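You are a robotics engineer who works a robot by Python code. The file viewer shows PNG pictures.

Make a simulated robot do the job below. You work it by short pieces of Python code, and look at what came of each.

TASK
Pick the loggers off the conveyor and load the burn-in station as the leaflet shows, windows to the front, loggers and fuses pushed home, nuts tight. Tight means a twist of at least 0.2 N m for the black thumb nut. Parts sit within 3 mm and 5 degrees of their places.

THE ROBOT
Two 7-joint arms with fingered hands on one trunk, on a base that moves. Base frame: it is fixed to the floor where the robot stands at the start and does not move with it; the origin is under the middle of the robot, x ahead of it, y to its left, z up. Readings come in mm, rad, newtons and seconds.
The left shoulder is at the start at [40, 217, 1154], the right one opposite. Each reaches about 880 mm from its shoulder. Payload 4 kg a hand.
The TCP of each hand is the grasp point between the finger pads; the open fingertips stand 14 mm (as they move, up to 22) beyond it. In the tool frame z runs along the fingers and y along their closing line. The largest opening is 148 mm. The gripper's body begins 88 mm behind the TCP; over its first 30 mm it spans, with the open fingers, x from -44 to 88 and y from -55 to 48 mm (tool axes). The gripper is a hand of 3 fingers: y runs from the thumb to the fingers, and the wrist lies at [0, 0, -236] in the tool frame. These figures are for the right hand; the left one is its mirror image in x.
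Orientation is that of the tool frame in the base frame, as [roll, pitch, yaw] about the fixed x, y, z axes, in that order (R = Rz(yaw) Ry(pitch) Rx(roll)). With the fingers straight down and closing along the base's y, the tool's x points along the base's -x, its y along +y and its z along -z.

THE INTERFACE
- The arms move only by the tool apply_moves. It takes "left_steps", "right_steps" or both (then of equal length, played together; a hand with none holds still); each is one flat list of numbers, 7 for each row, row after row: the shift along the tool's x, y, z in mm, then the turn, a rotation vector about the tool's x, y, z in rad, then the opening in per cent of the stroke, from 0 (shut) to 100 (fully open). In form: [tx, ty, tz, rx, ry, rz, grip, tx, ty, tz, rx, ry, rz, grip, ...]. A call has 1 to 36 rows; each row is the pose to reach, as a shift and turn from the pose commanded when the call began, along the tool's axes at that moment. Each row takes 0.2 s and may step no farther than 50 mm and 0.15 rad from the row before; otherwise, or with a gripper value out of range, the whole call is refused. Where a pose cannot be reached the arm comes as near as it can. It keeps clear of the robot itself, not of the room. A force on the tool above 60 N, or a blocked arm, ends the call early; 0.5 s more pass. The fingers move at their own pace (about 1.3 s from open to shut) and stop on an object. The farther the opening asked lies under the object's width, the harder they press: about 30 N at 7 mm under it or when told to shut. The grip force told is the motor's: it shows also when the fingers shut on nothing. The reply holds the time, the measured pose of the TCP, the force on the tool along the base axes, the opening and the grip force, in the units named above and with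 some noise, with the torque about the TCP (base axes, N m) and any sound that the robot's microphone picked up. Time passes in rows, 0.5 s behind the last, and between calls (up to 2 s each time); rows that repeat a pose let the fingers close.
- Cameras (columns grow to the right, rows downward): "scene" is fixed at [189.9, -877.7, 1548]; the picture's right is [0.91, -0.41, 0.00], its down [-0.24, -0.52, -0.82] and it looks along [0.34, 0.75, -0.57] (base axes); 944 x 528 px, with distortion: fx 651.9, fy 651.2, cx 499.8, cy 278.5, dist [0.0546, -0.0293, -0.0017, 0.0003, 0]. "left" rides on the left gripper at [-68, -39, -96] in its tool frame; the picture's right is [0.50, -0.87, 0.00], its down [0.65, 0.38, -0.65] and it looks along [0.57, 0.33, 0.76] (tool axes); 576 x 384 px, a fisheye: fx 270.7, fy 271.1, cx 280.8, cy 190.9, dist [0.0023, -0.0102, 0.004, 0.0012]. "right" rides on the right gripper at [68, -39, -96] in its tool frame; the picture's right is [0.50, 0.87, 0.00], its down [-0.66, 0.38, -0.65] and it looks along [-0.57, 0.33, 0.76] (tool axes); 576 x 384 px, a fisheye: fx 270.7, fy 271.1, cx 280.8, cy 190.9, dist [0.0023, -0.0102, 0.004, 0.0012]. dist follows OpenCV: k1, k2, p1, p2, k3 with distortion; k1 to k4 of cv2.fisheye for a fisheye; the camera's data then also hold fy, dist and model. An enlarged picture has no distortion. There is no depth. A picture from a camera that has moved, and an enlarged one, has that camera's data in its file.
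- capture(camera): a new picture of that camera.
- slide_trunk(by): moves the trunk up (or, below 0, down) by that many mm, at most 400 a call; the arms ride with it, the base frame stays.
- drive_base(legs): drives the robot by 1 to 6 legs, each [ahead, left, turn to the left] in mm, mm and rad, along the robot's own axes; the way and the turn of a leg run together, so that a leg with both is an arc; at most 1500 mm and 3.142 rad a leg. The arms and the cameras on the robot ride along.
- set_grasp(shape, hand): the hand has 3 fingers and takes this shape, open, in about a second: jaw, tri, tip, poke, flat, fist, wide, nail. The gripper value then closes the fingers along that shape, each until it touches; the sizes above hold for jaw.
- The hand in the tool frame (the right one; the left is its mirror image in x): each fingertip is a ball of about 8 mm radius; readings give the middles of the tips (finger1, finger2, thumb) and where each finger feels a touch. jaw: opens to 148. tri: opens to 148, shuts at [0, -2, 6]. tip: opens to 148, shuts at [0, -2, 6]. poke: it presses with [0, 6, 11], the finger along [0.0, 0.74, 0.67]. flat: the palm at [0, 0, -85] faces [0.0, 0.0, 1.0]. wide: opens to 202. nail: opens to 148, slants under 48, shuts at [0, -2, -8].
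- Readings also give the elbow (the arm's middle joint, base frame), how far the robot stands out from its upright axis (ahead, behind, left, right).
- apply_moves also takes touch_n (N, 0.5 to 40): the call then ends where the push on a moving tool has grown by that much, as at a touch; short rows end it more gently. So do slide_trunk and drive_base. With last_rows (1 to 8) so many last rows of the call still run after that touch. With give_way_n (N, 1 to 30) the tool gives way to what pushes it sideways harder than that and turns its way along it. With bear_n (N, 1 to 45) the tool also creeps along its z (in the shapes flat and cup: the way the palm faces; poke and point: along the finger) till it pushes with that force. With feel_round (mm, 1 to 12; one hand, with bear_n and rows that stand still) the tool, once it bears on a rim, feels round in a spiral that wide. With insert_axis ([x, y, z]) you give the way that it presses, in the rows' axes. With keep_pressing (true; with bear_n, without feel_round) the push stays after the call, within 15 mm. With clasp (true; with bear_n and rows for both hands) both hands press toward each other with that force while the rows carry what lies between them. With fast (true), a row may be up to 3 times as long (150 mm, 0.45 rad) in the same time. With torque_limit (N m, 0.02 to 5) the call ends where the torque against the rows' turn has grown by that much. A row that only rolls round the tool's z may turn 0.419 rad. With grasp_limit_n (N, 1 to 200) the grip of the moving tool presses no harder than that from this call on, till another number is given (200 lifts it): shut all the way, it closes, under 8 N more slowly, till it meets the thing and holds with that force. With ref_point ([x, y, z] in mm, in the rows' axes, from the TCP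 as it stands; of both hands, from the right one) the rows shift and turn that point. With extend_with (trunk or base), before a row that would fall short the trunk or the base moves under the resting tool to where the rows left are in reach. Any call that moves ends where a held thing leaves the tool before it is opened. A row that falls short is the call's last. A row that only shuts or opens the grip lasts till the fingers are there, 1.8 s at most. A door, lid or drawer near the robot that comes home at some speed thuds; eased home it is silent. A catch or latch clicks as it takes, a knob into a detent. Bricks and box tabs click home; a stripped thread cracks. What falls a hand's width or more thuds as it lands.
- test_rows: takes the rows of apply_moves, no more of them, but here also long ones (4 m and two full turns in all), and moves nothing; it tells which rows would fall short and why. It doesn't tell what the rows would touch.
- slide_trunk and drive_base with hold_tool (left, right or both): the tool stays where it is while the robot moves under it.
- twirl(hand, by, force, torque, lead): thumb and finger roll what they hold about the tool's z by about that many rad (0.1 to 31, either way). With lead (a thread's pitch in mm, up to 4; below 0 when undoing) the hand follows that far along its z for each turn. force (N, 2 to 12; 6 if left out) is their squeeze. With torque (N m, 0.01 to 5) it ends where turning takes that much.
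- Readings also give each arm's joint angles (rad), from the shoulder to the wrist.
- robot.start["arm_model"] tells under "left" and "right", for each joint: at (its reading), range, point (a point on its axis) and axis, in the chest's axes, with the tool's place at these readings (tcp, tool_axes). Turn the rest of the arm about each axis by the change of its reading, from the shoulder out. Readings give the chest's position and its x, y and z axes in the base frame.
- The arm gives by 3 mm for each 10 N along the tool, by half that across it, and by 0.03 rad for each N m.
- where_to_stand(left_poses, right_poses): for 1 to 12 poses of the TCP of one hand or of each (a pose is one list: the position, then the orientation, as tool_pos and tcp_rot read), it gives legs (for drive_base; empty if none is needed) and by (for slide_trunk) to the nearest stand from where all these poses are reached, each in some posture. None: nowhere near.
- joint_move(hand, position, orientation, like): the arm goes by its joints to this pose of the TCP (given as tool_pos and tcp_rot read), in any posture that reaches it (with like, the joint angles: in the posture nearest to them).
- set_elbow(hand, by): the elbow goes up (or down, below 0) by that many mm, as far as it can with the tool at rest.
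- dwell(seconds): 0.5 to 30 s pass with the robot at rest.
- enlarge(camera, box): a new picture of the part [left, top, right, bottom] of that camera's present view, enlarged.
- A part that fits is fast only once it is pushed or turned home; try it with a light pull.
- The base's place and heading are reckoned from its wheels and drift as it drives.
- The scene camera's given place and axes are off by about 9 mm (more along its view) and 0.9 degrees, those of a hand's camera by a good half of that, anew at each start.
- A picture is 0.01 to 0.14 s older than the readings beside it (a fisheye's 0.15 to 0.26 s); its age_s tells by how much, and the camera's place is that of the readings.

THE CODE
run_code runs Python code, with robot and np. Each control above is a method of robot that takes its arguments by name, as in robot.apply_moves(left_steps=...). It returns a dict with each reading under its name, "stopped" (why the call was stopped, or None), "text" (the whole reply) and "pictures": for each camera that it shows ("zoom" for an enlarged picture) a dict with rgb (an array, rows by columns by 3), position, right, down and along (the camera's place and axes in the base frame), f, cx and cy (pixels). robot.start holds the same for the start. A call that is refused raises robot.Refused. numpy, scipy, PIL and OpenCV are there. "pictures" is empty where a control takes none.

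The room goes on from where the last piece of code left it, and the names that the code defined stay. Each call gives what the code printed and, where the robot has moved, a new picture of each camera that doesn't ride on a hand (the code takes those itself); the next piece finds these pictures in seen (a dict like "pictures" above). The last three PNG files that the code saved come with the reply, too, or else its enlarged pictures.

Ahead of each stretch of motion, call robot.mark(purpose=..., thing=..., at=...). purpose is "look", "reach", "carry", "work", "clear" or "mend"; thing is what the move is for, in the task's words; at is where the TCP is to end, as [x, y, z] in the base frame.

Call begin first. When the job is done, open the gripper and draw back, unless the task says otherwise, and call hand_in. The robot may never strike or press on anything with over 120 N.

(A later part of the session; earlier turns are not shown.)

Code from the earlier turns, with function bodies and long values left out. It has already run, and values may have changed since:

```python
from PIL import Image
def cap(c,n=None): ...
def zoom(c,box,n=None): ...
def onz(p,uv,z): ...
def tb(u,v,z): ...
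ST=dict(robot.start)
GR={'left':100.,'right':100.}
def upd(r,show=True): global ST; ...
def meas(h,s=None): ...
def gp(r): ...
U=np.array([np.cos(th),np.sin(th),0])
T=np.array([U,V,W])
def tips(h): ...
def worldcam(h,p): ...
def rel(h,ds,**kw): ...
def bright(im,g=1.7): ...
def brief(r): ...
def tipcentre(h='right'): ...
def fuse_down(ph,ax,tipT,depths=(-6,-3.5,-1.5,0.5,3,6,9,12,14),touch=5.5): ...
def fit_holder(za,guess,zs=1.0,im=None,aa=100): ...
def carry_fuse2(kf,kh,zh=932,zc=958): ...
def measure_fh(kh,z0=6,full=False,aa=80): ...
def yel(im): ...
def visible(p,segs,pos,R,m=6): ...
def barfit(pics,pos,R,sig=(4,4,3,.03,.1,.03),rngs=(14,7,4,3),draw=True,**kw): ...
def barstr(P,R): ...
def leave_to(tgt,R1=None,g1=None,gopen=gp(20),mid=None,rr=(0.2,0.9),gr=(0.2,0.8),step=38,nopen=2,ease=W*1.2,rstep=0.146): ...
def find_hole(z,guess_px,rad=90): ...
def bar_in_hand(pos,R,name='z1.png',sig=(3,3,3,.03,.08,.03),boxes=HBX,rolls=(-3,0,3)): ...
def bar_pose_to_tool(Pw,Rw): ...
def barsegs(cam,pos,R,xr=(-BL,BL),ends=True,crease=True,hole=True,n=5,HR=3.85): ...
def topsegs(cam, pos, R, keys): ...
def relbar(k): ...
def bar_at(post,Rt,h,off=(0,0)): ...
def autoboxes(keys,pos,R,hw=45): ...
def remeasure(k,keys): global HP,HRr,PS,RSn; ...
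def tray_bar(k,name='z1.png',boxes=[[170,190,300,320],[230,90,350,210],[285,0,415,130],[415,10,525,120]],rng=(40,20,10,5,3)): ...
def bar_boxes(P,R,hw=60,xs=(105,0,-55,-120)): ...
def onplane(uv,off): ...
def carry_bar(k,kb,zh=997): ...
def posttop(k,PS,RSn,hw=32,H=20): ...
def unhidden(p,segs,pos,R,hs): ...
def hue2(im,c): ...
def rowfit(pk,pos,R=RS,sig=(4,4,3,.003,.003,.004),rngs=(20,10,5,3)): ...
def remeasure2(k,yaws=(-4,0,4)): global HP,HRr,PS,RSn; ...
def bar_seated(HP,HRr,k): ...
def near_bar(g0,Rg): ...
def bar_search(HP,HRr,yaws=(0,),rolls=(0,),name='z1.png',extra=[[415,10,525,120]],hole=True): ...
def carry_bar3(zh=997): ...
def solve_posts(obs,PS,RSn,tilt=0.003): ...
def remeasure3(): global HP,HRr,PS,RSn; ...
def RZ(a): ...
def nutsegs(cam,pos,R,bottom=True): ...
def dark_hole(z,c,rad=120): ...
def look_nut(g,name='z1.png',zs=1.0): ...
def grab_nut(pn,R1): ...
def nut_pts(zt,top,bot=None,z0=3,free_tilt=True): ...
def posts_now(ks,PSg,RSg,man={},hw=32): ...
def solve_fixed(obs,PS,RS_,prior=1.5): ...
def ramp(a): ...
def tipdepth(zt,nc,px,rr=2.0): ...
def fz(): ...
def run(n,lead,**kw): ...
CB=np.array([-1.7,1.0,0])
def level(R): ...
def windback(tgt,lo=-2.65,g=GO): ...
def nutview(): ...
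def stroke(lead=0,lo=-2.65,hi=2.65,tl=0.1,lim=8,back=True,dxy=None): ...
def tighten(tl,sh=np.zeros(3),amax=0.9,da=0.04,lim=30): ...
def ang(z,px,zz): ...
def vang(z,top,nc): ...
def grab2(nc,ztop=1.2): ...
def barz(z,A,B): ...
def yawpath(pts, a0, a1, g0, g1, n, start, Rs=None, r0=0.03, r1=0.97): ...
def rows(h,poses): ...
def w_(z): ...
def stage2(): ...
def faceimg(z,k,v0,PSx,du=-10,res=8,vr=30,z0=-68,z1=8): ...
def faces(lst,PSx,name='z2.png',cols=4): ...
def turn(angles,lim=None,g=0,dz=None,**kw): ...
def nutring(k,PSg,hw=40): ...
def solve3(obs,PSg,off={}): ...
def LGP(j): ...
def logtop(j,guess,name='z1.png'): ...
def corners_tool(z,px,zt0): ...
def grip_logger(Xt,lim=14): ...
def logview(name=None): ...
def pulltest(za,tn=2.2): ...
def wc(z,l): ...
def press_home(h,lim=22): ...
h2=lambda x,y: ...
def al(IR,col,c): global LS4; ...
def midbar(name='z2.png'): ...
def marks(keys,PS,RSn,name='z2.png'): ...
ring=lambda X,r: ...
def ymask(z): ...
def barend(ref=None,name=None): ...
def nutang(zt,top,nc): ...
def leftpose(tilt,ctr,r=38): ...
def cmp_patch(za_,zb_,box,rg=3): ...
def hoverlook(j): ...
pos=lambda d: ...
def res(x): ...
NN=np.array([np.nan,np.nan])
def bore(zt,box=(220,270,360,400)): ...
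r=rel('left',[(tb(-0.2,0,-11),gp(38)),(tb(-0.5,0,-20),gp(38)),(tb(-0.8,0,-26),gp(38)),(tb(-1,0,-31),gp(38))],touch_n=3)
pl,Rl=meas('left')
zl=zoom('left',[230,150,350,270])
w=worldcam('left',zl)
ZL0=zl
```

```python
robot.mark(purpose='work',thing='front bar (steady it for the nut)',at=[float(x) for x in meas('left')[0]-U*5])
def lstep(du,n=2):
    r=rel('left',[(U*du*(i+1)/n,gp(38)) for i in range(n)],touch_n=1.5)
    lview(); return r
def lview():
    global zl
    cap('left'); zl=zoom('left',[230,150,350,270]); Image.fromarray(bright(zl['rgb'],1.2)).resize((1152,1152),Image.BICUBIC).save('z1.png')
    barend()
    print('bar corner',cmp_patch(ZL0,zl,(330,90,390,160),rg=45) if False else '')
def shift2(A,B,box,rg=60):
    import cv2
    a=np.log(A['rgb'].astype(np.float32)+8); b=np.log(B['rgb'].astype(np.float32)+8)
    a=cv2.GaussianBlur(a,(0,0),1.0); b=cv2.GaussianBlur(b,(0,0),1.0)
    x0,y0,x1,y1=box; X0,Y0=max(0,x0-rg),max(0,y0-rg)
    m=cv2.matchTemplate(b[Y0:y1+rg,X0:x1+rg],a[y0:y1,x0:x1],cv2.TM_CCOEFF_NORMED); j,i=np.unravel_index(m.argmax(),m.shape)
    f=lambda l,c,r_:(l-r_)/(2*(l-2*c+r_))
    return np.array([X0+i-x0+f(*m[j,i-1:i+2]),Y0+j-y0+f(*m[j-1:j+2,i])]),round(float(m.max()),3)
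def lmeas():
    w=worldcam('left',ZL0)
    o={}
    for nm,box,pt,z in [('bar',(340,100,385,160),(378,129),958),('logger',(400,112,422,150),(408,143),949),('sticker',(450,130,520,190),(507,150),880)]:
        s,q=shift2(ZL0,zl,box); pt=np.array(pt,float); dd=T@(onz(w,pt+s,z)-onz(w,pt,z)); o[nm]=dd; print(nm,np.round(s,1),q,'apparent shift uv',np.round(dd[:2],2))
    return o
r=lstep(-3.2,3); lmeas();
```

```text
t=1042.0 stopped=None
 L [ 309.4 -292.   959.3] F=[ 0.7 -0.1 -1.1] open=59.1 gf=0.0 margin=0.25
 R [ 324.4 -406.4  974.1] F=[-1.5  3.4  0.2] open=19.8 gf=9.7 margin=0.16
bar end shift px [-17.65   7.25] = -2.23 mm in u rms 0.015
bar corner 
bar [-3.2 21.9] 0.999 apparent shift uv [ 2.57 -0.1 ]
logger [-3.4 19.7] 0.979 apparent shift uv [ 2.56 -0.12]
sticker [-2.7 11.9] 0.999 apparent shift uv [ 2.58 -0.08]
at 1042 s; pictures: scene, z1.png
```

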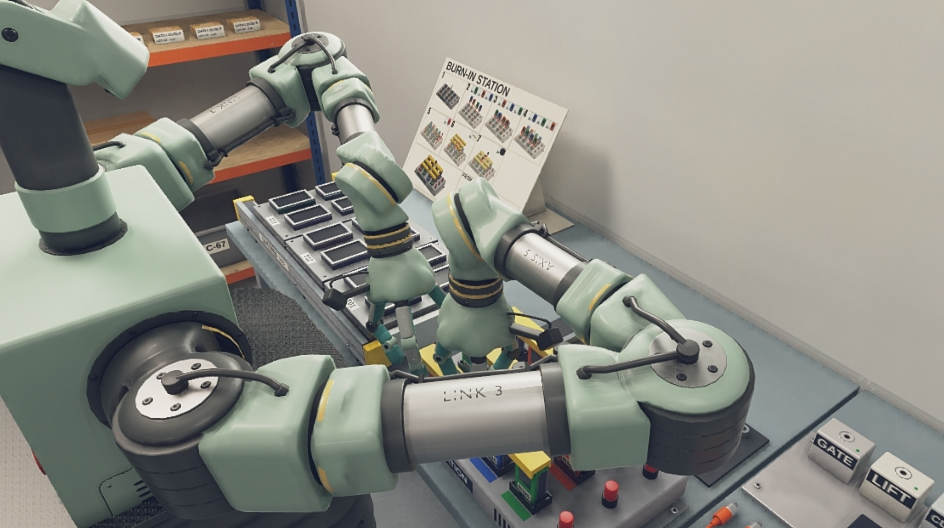

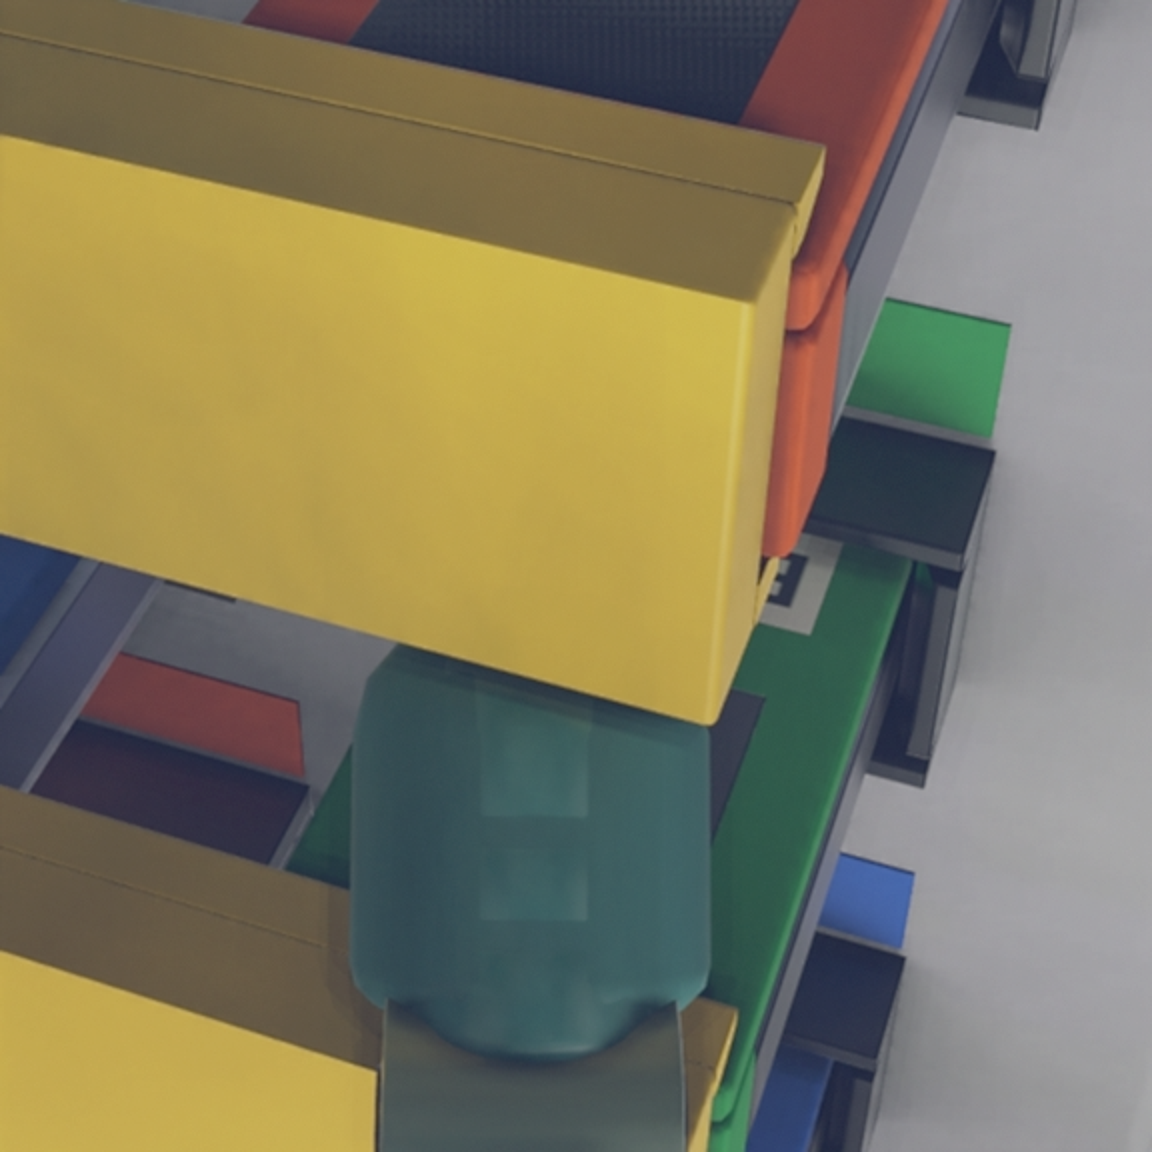

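```python
r=lstep(-1.4,2); lmeas(); print(r.get('left_touch'),ST['left_fingertips'])
```

```text
t=1042.9 stopped=None
 L [ 307.  -292.7  960.4] F=[ 0.1 -0.7 -0.8] open=59.1 gf=0.0 margin=0.24
 R [ 324.4 -406.4  974.1] F=[-0.2  4.5 -0.9] open=19.8 gf=10.6 margin=0.16
bar end shift px [-5.75  1.43] = -0.73 mm in u rms 0.011
bar corner 
bar [ 3.3 27.2] 0.998 apparent shift uv [3.05 0.54]
logger [ 2.8 27.1] 0.973 apparent shift uv [3.38 0.6 ]
sticker [ 0.3 16.8] 0.999 apparent shift uv [3.49 0.54]
None [[-33.0, 17.6, 6.2], [32.6, 19.0, 6.2], [0.5, -37.8, 6.1]]
at 1043 s; pictures: scene, z1.png
```

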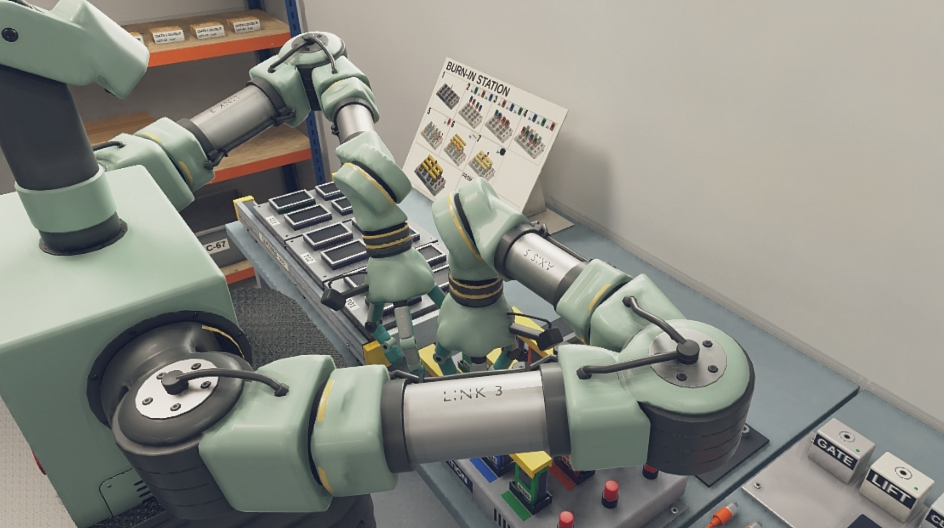

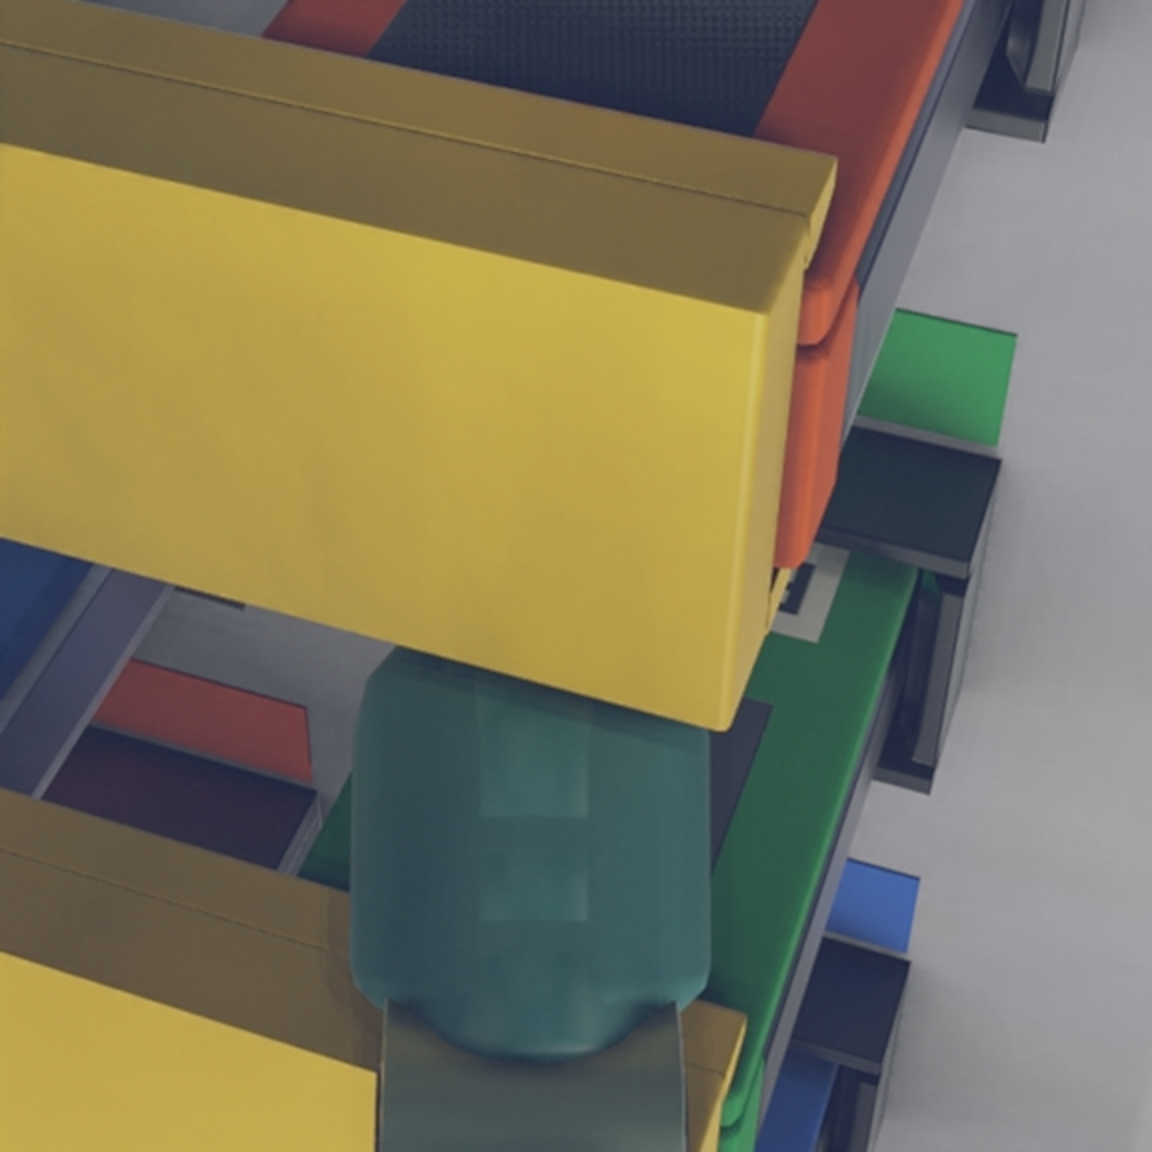

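```python
print([l for l in r['text'].split('\n') if l.startswith(('trunk','chest'))])
ZL1=zl
p,R=meas('right'); robot.mark(purpose='work',thing='black thumb nut (front)',at=[float(x) for x in p-[0,0,0.5]])
def slowturn(amax,da,tl,lim,sh=np.zeros(3),lead=1.0):
    p,R=meas('right'); s=R.T@sh; A=np.arange(da,amax+1e-6,da); y0=ST['right_tcp_rot'][2]
    st=[list(s*min(1,(i+1)/3)+[0,0,lead*a/(2*np.pi)])+[0,0,a,0] for i,a in enumerate(A)]
    r=upd(robot.apply_moves(right_steps=[float(x) for s_ in st for x in s_],torque_limit=tl,grasp_limit_n=lim),False); GR['right']=0
    brief(r); tips('right'); print('turned %.3f'%((y0-ST['right_tcp_rot'][2]+np.pi)%(2*np.pi)-np.pi),'q',ST['right_joint angles'],'torque',ST['right_ft_torque'])
    print([l for l in r['text'].split('\n') if l.startswith(('trunk','chest'))]); return r
r=slowturn(1.4,0.1,0.06,10,tb(-0.2,0.5,-0.2))
lview(); lmeas()
Image.fromarray(bright(zl['rgb'],1.2)).save('z3.png')
zt=nutview(); bore(zt)
```

```text
['trunk travel left (down, up): [-325.0, 180.0]', 'chest position: [35.1, -256.7, 1153.2]', 'chest axes: [[0.9754, 0.2203, -0.0042], [-0.2203, 0.9754, 0.0], [0.0041, 0.0009, 1.0]]']
t=1046.1 stopped=stopped in row 13 (right hand): the torque grew by the amount asked; the commanded pose is now the measured one
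 L [ 307.5 -292.8  960.3] F=[-0.3 -0.1  0.3] open=59.1 gf=0.0 margin=0.24
 R [ 323.8 -406.8  971.3] F=[1.7 1.7 0.5] open=20.4 gf=9.5 margin=0.16
right tips [[16.3, 8.8, 6.7], [-15.3, 8.2, 5.8], [-0.8, -16.8, 6.0]] {'right_touch': [[10.7, 6.1, 4.2], [-9.8, 7.7, 5.9], [1.2, -12.3, 6.4]]}
turned 1.194 q [1.56, 0.7, -1.328, 2.356, -2.162, 2.157, 2.15] torque [0.01, -0.02, 0.0]
['trunk travel left (down, up): [-325.0, 180.0]', 'chest position: [35.5, -256.8, 1153.2]', 'chest axes: [[0.9754, 0.2202, -0.0044], [-0.2203, 0.9754, 0.0002], [0.0044, 0.0007, 1.0]]']
bar end shift px [-16.11   7.18] = -2.03 mm in u rms 0.016
bar corner 
bar [ 7.1 32.4] 0.998 apparent shift uv [3.55 0.95]
logger [ 5.9 31.2] 0.967 apparent shift uv [3.81 0.97]
sticker [ 2.2 19. ] 0.999 apparent shift uv [3.86 0.93]
at 1046 s; pictures: scene, z3.png, z1.png, z2.png
```

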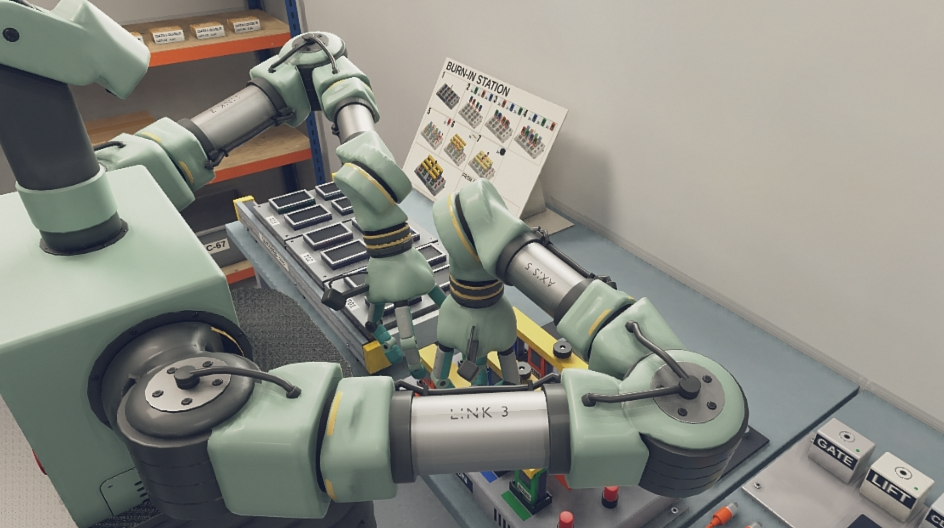

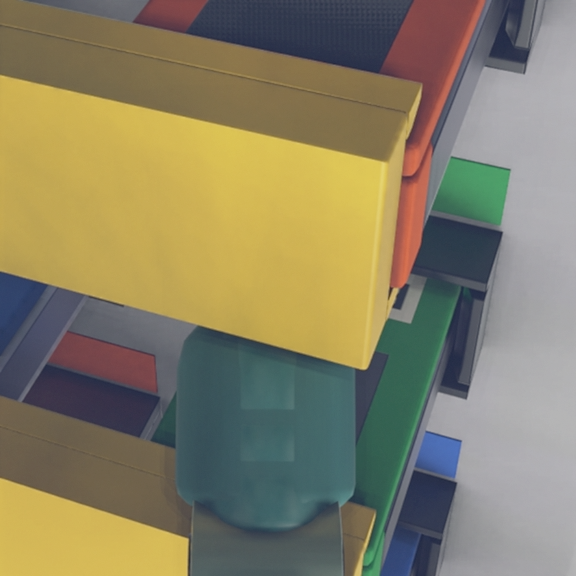

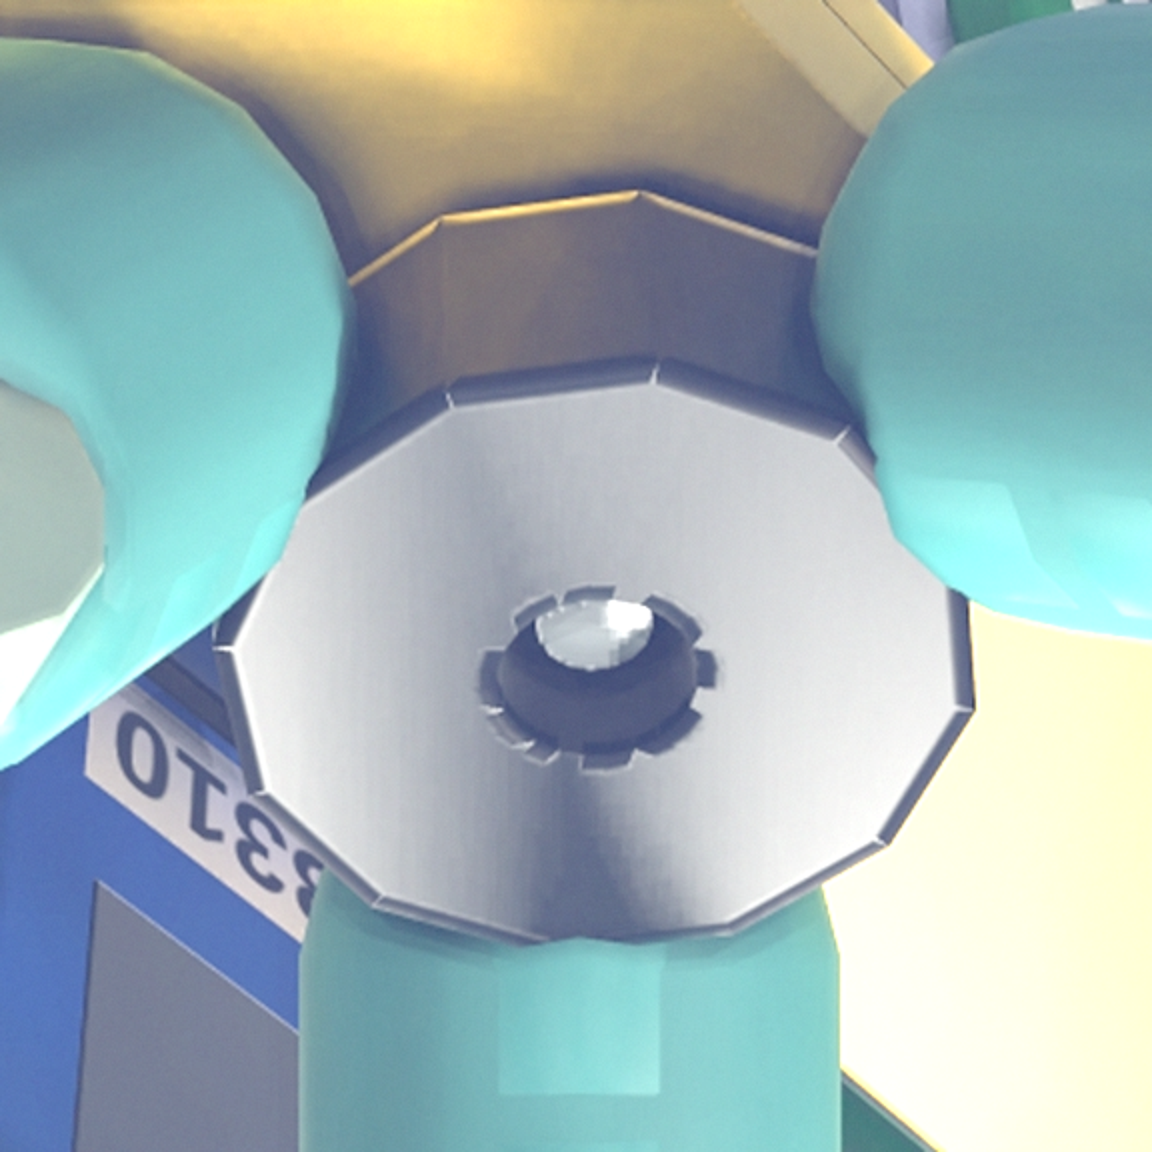

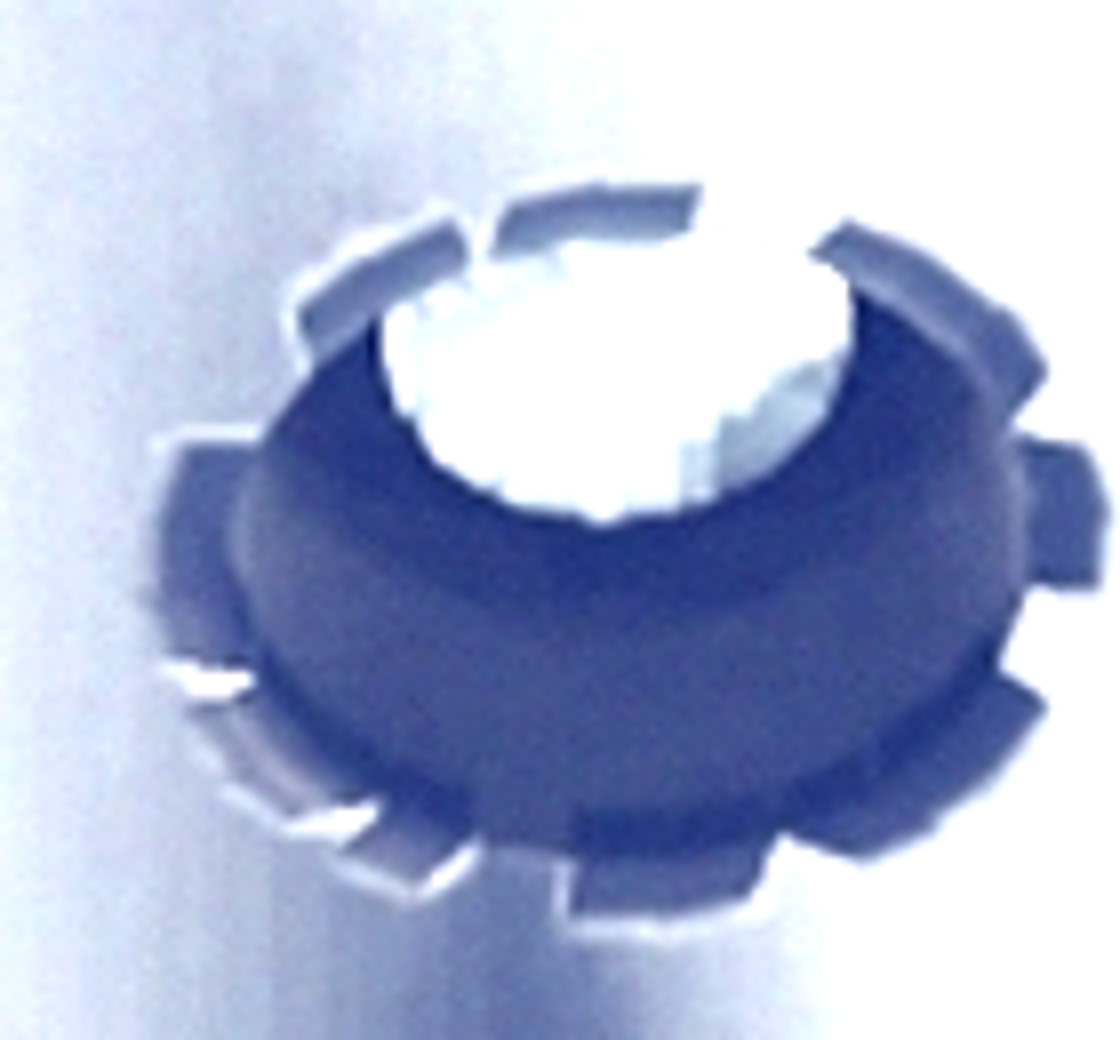

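```python
top=[h2(656,370),h2(845,430),NN,h2(970,710),h2(885,845),h2(730,933),h2(535,943),h2(378,903),h2(255,795),h2(218,648),NN,h2(449,393)]
nc,ax=nut_pts(zt,top,{0:h2(640,191),11:h2(440,218)},0)
print(nutang(zt,top,nc),vang(zt,top,nc),tipcentre())
p,R=meas('right'); d=R@((nc-CB)*[1,1,0]); print('shift uvz',T@d, 'tilt',np.degrees(np.arccos(-R[2,2])), 'nut top z',p[2]-nc[2])
print('tip depth',tipdepth(zt,nc,np.array([220+605/8,270+522/8])))
barend(name='z3.png');
print(robot.start['arm_model']['right'] if False else [j['range'] for j in robot.start['arm_model']['right']['joints']] if isinstance(robot.start['arm_model']['right'],dict) and 'joints' in robot.start['arm_model']['right'] else robot.start['arm_model']['right'])
```

```text
nut top in tool [-1.74  1.79  0.92] axis [ 0.25 -0.84] rms 1.8
16.812896183627373 337.02183970295516 (array([0.65, 0.74]), np.float64(17.604001430498695))
shift uvz [-0.24  0.76  0.01] tilt 0.4387838183161314 nut top z 970.3753338599089
tip depth 3.1499999999999746
bar end shift px [-16.12   7.17] = -2.04 mm in u rms 0.016
{'at': [-0.17872, 2.54382, 0.52203, 1.87309, -1.14459, 1.73259, 1.64218], 'range': [[-1.15192, 2.96706], [-0.40143, 2.56563], [-2.56563, 2.56563], [0.03491, 2.51327], [-2.86234, 2.86234], [-2.86234, 2.86234], [-3.00197, 3.00197]], 'point': [[35.5, -145.4, 1.1], [35.5, -215.6, 1.1], [51.3, -277.2, 90.4], [115.1, -408.5, 302.4], [200.1, -371.1, 315.9], [354.8, -265.2, 292.7], [355.2, -265.2, 237.7]], 'axis': [[0.0, -1.0, 0.0008], [-0.9847, 0.0001, 0.174], [0.1438, -0.5622, 0.8144], [-0.4061, 0.717, 0.5666], [0.8187, 0.5609, -0.123], [-0.0559, 0.8636, -0.5011], [0.0081, -0.0005, -1.0]], 'slides': [False, False, False, False, False, False, False], 'tcp': [356.7, -265.3, 57.0], 'tool_axes': [[-1.0, 0.002, -0.0081], [0.002, 1.0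, -0.0005], [0.0081, -0.0005, -1.0]]}
at 1046 s; pictures: z3.png
```

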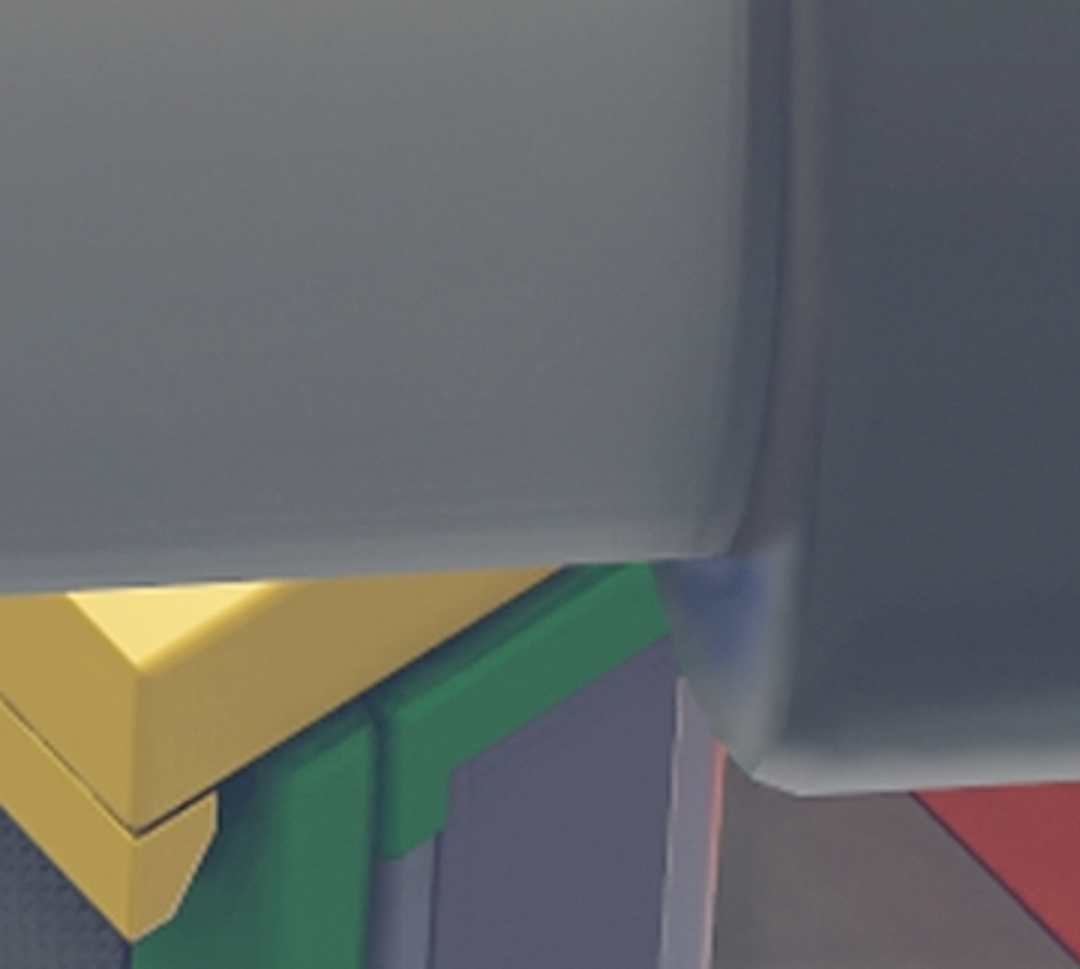

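```python
q7=ST['right_joint angles'][6]
r=windback(p+0.6*d+[0,0,-0.4],lo=q7-1.19)
lview(); lmeas()
Image.fromarray(bright(zl['rgb'],1.2)).save('z3.png')
zt=nutview()
```

```text
t=1048.6 stopped=None
 L [ 307.3 -293.5  959.7] F=[ 0.3 -0.9 -0.6] open=59.1 gf=0.0 margin=0.24
 R [ 324.  -406.8  971.1] F=[-0.3  0.2 -0.3] open=29.2 gf=0.0 margin=0.16
[1.695, 0.709, -1.496, 2.358, -2.049, 1.976, 1.045] [-3.138, -0.002, -1.389]
bar end shift px [-14.19   6.12] = -1.79 mm in u rms 0.011
bar corner 
bar [10.1 30.6] 0.998 apparent shift uv [3.24 1.2 ]
logger [ 8.3 32.4] 0.966 apparent shift uv [3.86 1.21]
sticker [ 3.9 19.5] 0.997 apparent shift uv [3.89 1.21]
at 1049 s; pictures: scene, z3.png, z1.png
```

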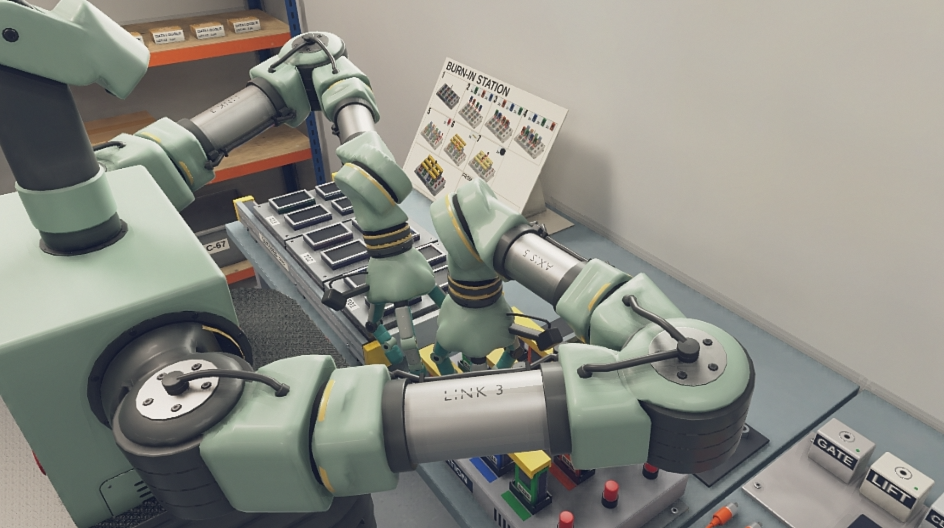

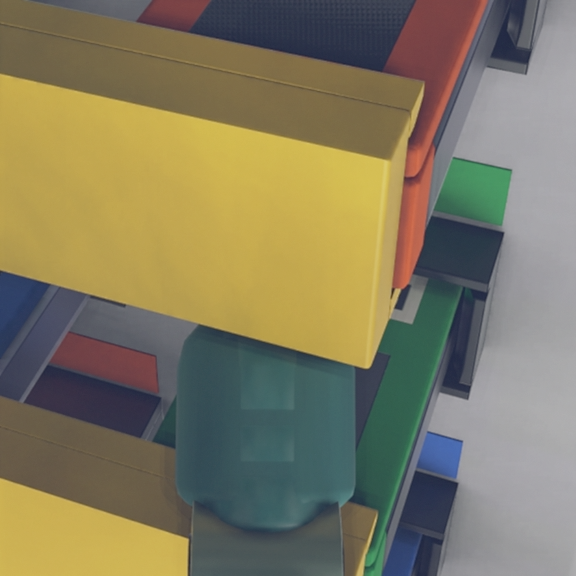

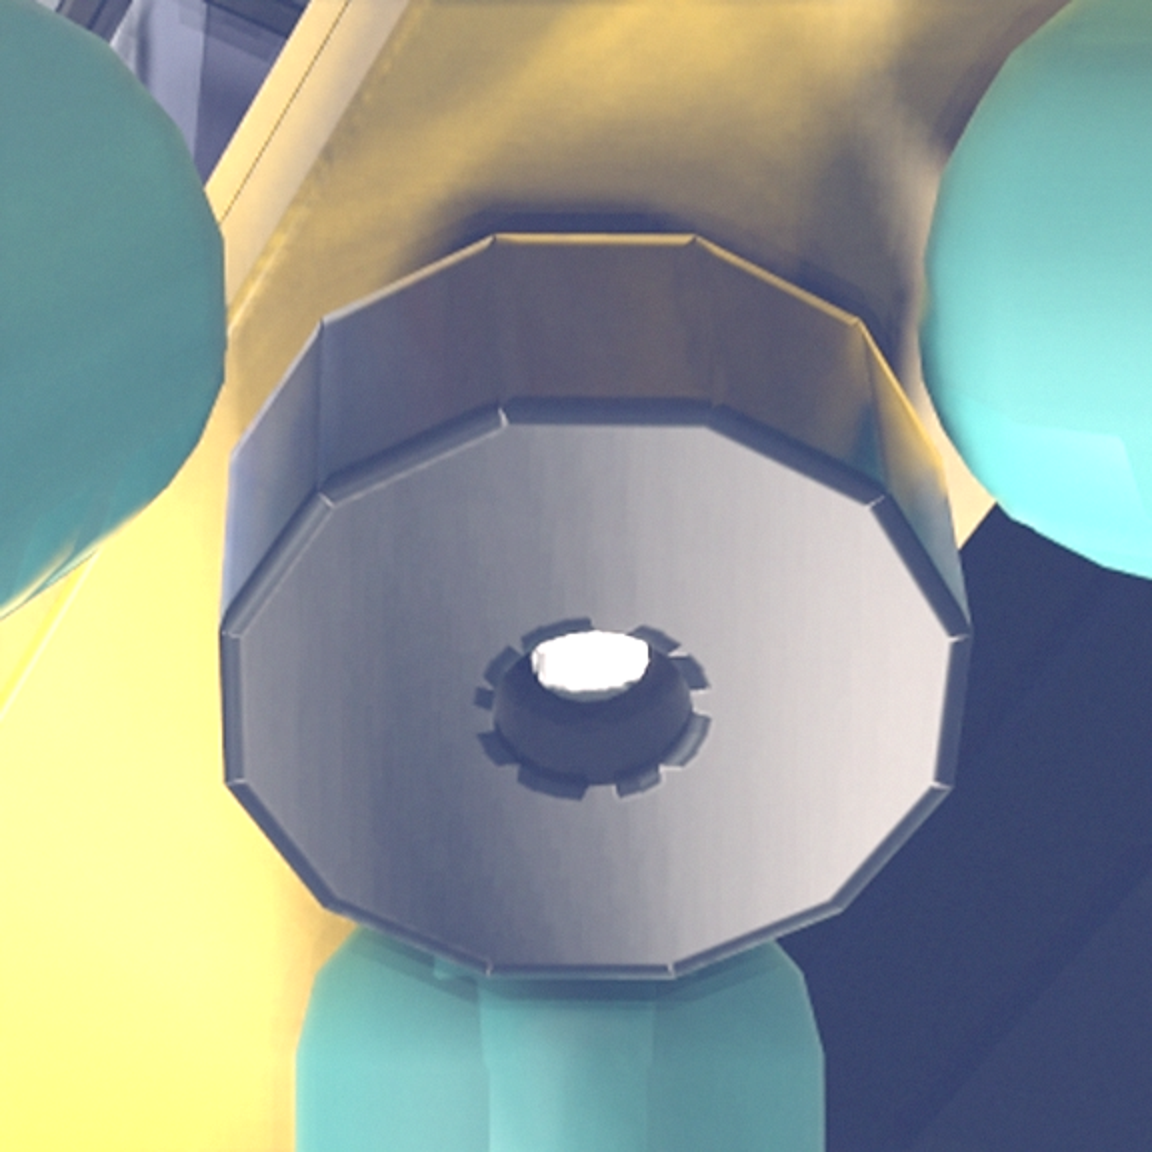

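```python
top=[h2(712,410),h2(882,498),h2(968,636),h2(950,787),h2(840,908),h2(672,975),h2(490,973),h2(327,907),h2(226,782),h2(224,633),h2(323,497),h2(502,410)]
nc,ax=nut_pts(zt,top,{0:h2(696,235),11:h2(495,235),1:h2(860,318),10:h2(323,318)},0)
a_0=nutang(zt,top,nc); print(a_0,vang(zt,top,nc),tipcentre())
p,R=meas('right'); d=R@((nc-CB)*[1,1,0]); print('shift uvz',T@d, 'tilt',np.degrees(np.arccos(-R[2,2])), 'nut top z',p[2]-nc[2])
ZT0=zt; ZL2=zl
cap('scene'); ZS2=zoom('scene',[480,440,580,525]); Image.fromarray(bright(ZS2['rgb'],1.5)).save('z2.png')
```

```text
nut top in tool [-2.57  2.09  0.25] axis [ 0.27 -0.27] rms 1.1
17.343998159682315 345.85012453209475 (array([-1.32,  0.11]), np.float64(22.10323683223577))
shift uvz [-1.07  0.89 -0.01] tilt 0.2355904817873055 nut top z 970.8531655482158
at 1049 s; pictures: z2.png
```

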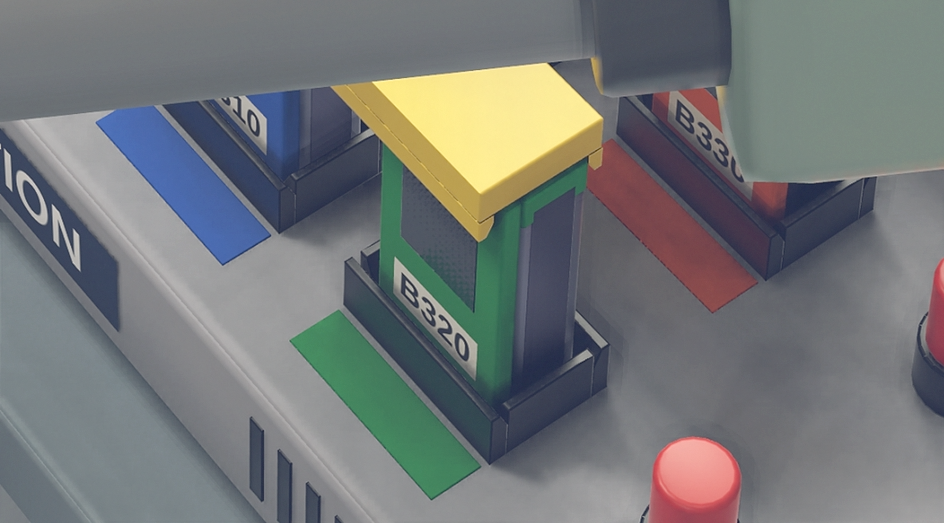

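```python
r=tighten(0.16,sh=0.7*d,amax=0.54,da=0.03,lim=16)
print('left F',T@np.array(ST['left_ft_force']),r.get('left_touch'),ST['left_fingertips'])
lview(); lmeas()
Image.fromarray(bright(zl['rgb'],1.2)).save('z3.png')
zt=nutview()
```

```text
t=1054.2 stopped=stopped in row 19 (right hand): the torque grew by the amount asked; the commanded pose is now the measured one
 L [ 307.  -293.6  959.8] F=[-1.   0.5  0.4] open=59.3 gf=0.1 margin=0.24
 R [ 323.7 -405.1  973.6] F=[-1.8  0.4  0.2] open=21.4 gf=15.9 margin=0.16
right tips [[16.1, 7.1, 4.7], [-14.5, 7.4, 4.5], [-0.5, -18.8, 4.9]] {'right_touch': [[12.3, 3.7, 5.3], [-10.4, 5.1, 5.8], [-0.2, -13.4, 4.7]]}
turned 0.42900000000000005 q7 1.456 torque [0.03, -0.05, 0.14] force [-1.8, 0.0, 0.2]
left F [-1.01  0.52  0.4 ] None [[-33.0, 17.6, 6.2], [32.4, 19.0, 5.2], [0.5, -37.8, 6.1]]
bar end shift px [-17.75   8.12] = -2.24 mm in u rms 0.020
bar corner 
bar [ 9.2 35.3] 0.998 apparent shift uv [3.82 1.16]
logger [ 7.6 32.6] 0.955 apparent shift uv [3.92 1.15]
sticker [ 3.3 19.9] 0.999 apparent shift uv [4.   1.12]
at 1054 s; pictures: scene, z3.png, z1.png
```

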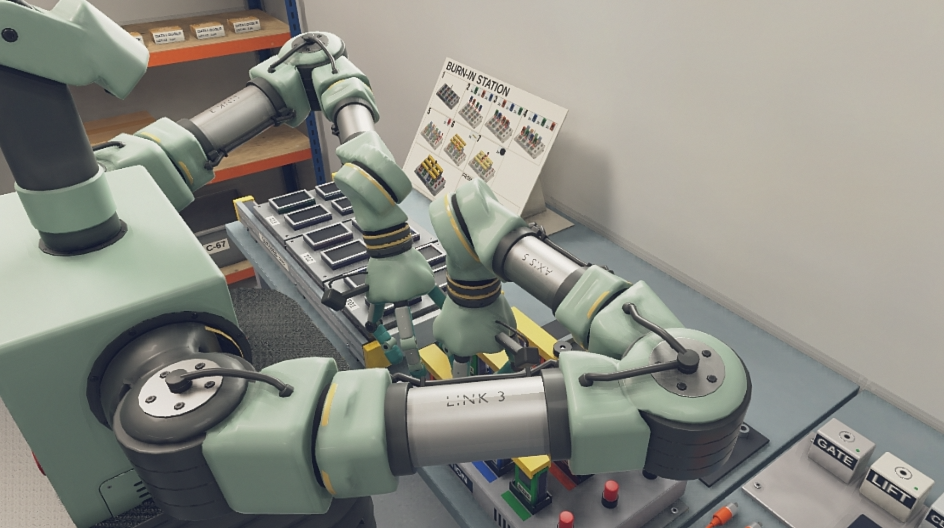

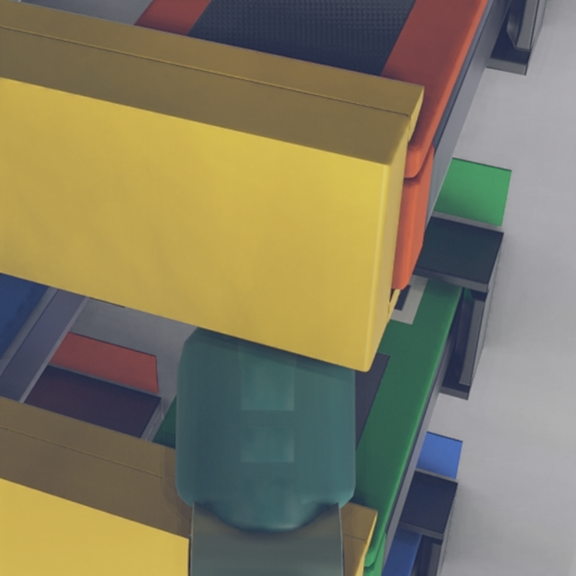

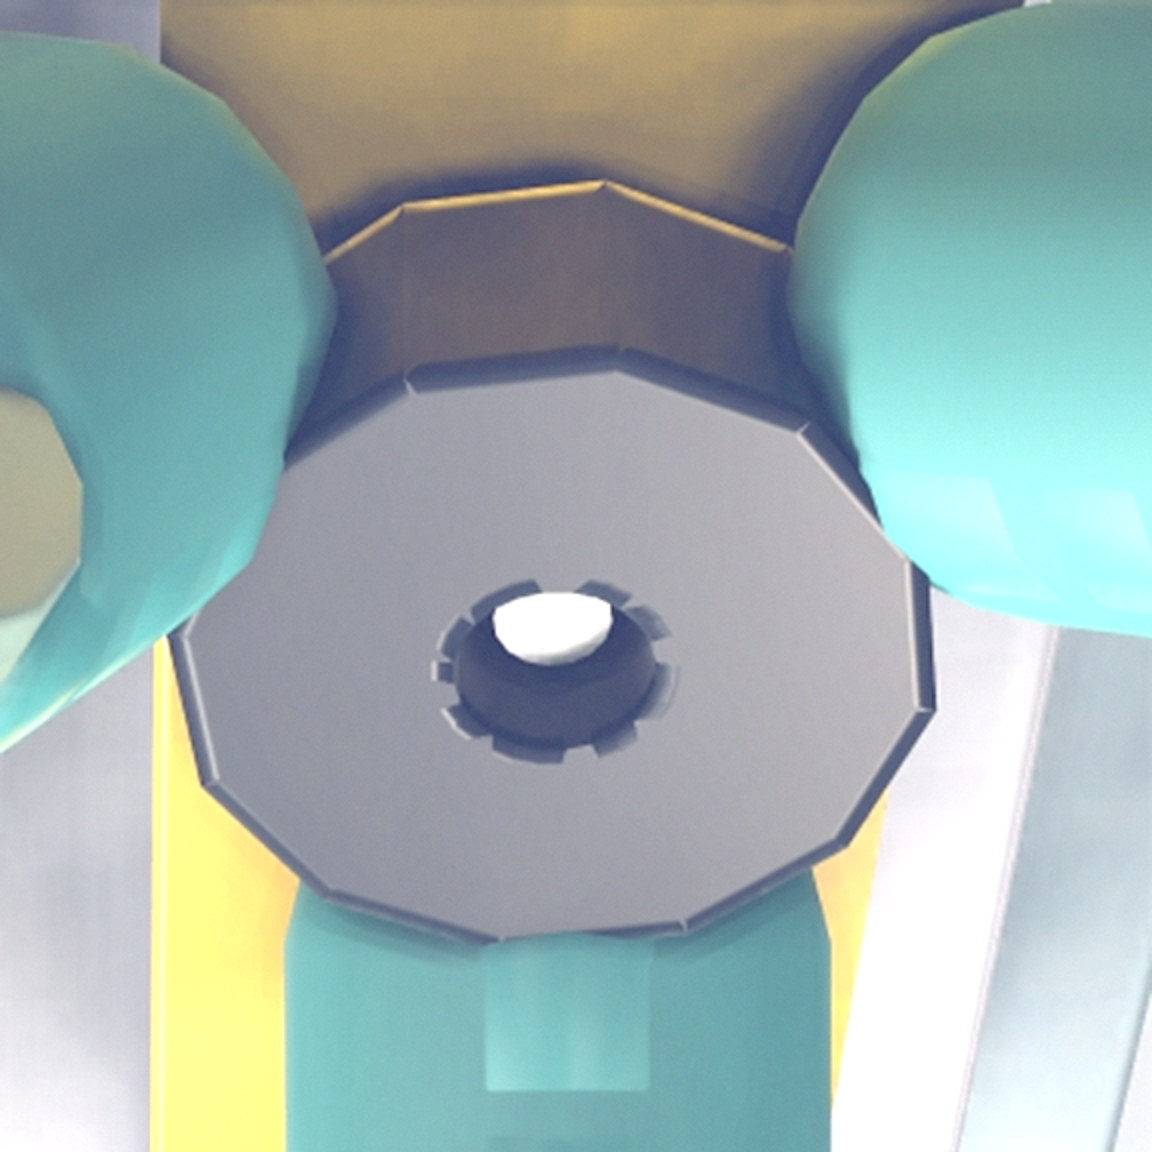

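```python
top=[h2(620,358),h2(806,425),h2(918,560),h2(933,710),h2(847,846),h2(685,933),h2(495,942),h2(330,897),h2(206,785),h2(173,636),NN,h2(408,380)]
nc,ax=nut_pts(zt,top,{0:h2(604,181),11:h2(402,205),1:h2(788,246)},0)
a_1=nutang(zt,top,nc); print(a_1,(a_1-a_0)%30,vang(zt,top,nc),tipcentre())
robot.mark(purpose='work',thing='front bar (steady it for the nut)',at=[float(x) for x in meas('left')[0]-U*1])
r=rel('left',[(U*-0.5,gp(38))]+[(U*-1.0,gp(38))]*6)
print(r.get('left_touch'),ST['left_fingertips'],ST['right_ft_torque'],ST['left_ft_torque'])
lview(); lmeas();
```

```text
nut top in tool [-1.52 -0.06 -0.09] axis [ 0.39 -0.31] rms 1.7
4.064481883434411 16.720483723752096 337.99092956528773 (array([ 0.72, -1.31]), np.float64(17.532497823238316))
t=1055.8 stopped=None
 L [ 306.6 -293.4  959.5] F=[-0.3  0.5  0.6] open=59.4 gf=0.1 margin=0.24
 R [ 323.7 -405.1  973.5] F=[-1.2  0.7  0.2] open=22.0 gf=16.1 margin=0.16
  >> left_mean force: [0.48, 0.4, -0.23]
  >> right_mean force: [-1.76, -0.37, 0.41]
None [[-33.0, 17.6, 6.2], [32.4, 19.0, 5.2], [0.5, -37.8, 6.1]] [-0.07, 0.03, 0.16] [0.0, 0.02, 0.0]
bar end shift px [-17.72   8.12] = -2.24 mm in u rms 0.021
bar corner 
bar [16.7 40.1] 0.999 apparent shift uv [4.16 1.9 ]
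logger [14.  37.5] 0.94 apparent shift uv [4.36 1.85]
sticker [ 7.6 22.6] 0.996 apparent shift uv [4.36 1.9 ]
at 1056 s; pictures: scene, z1.png
```

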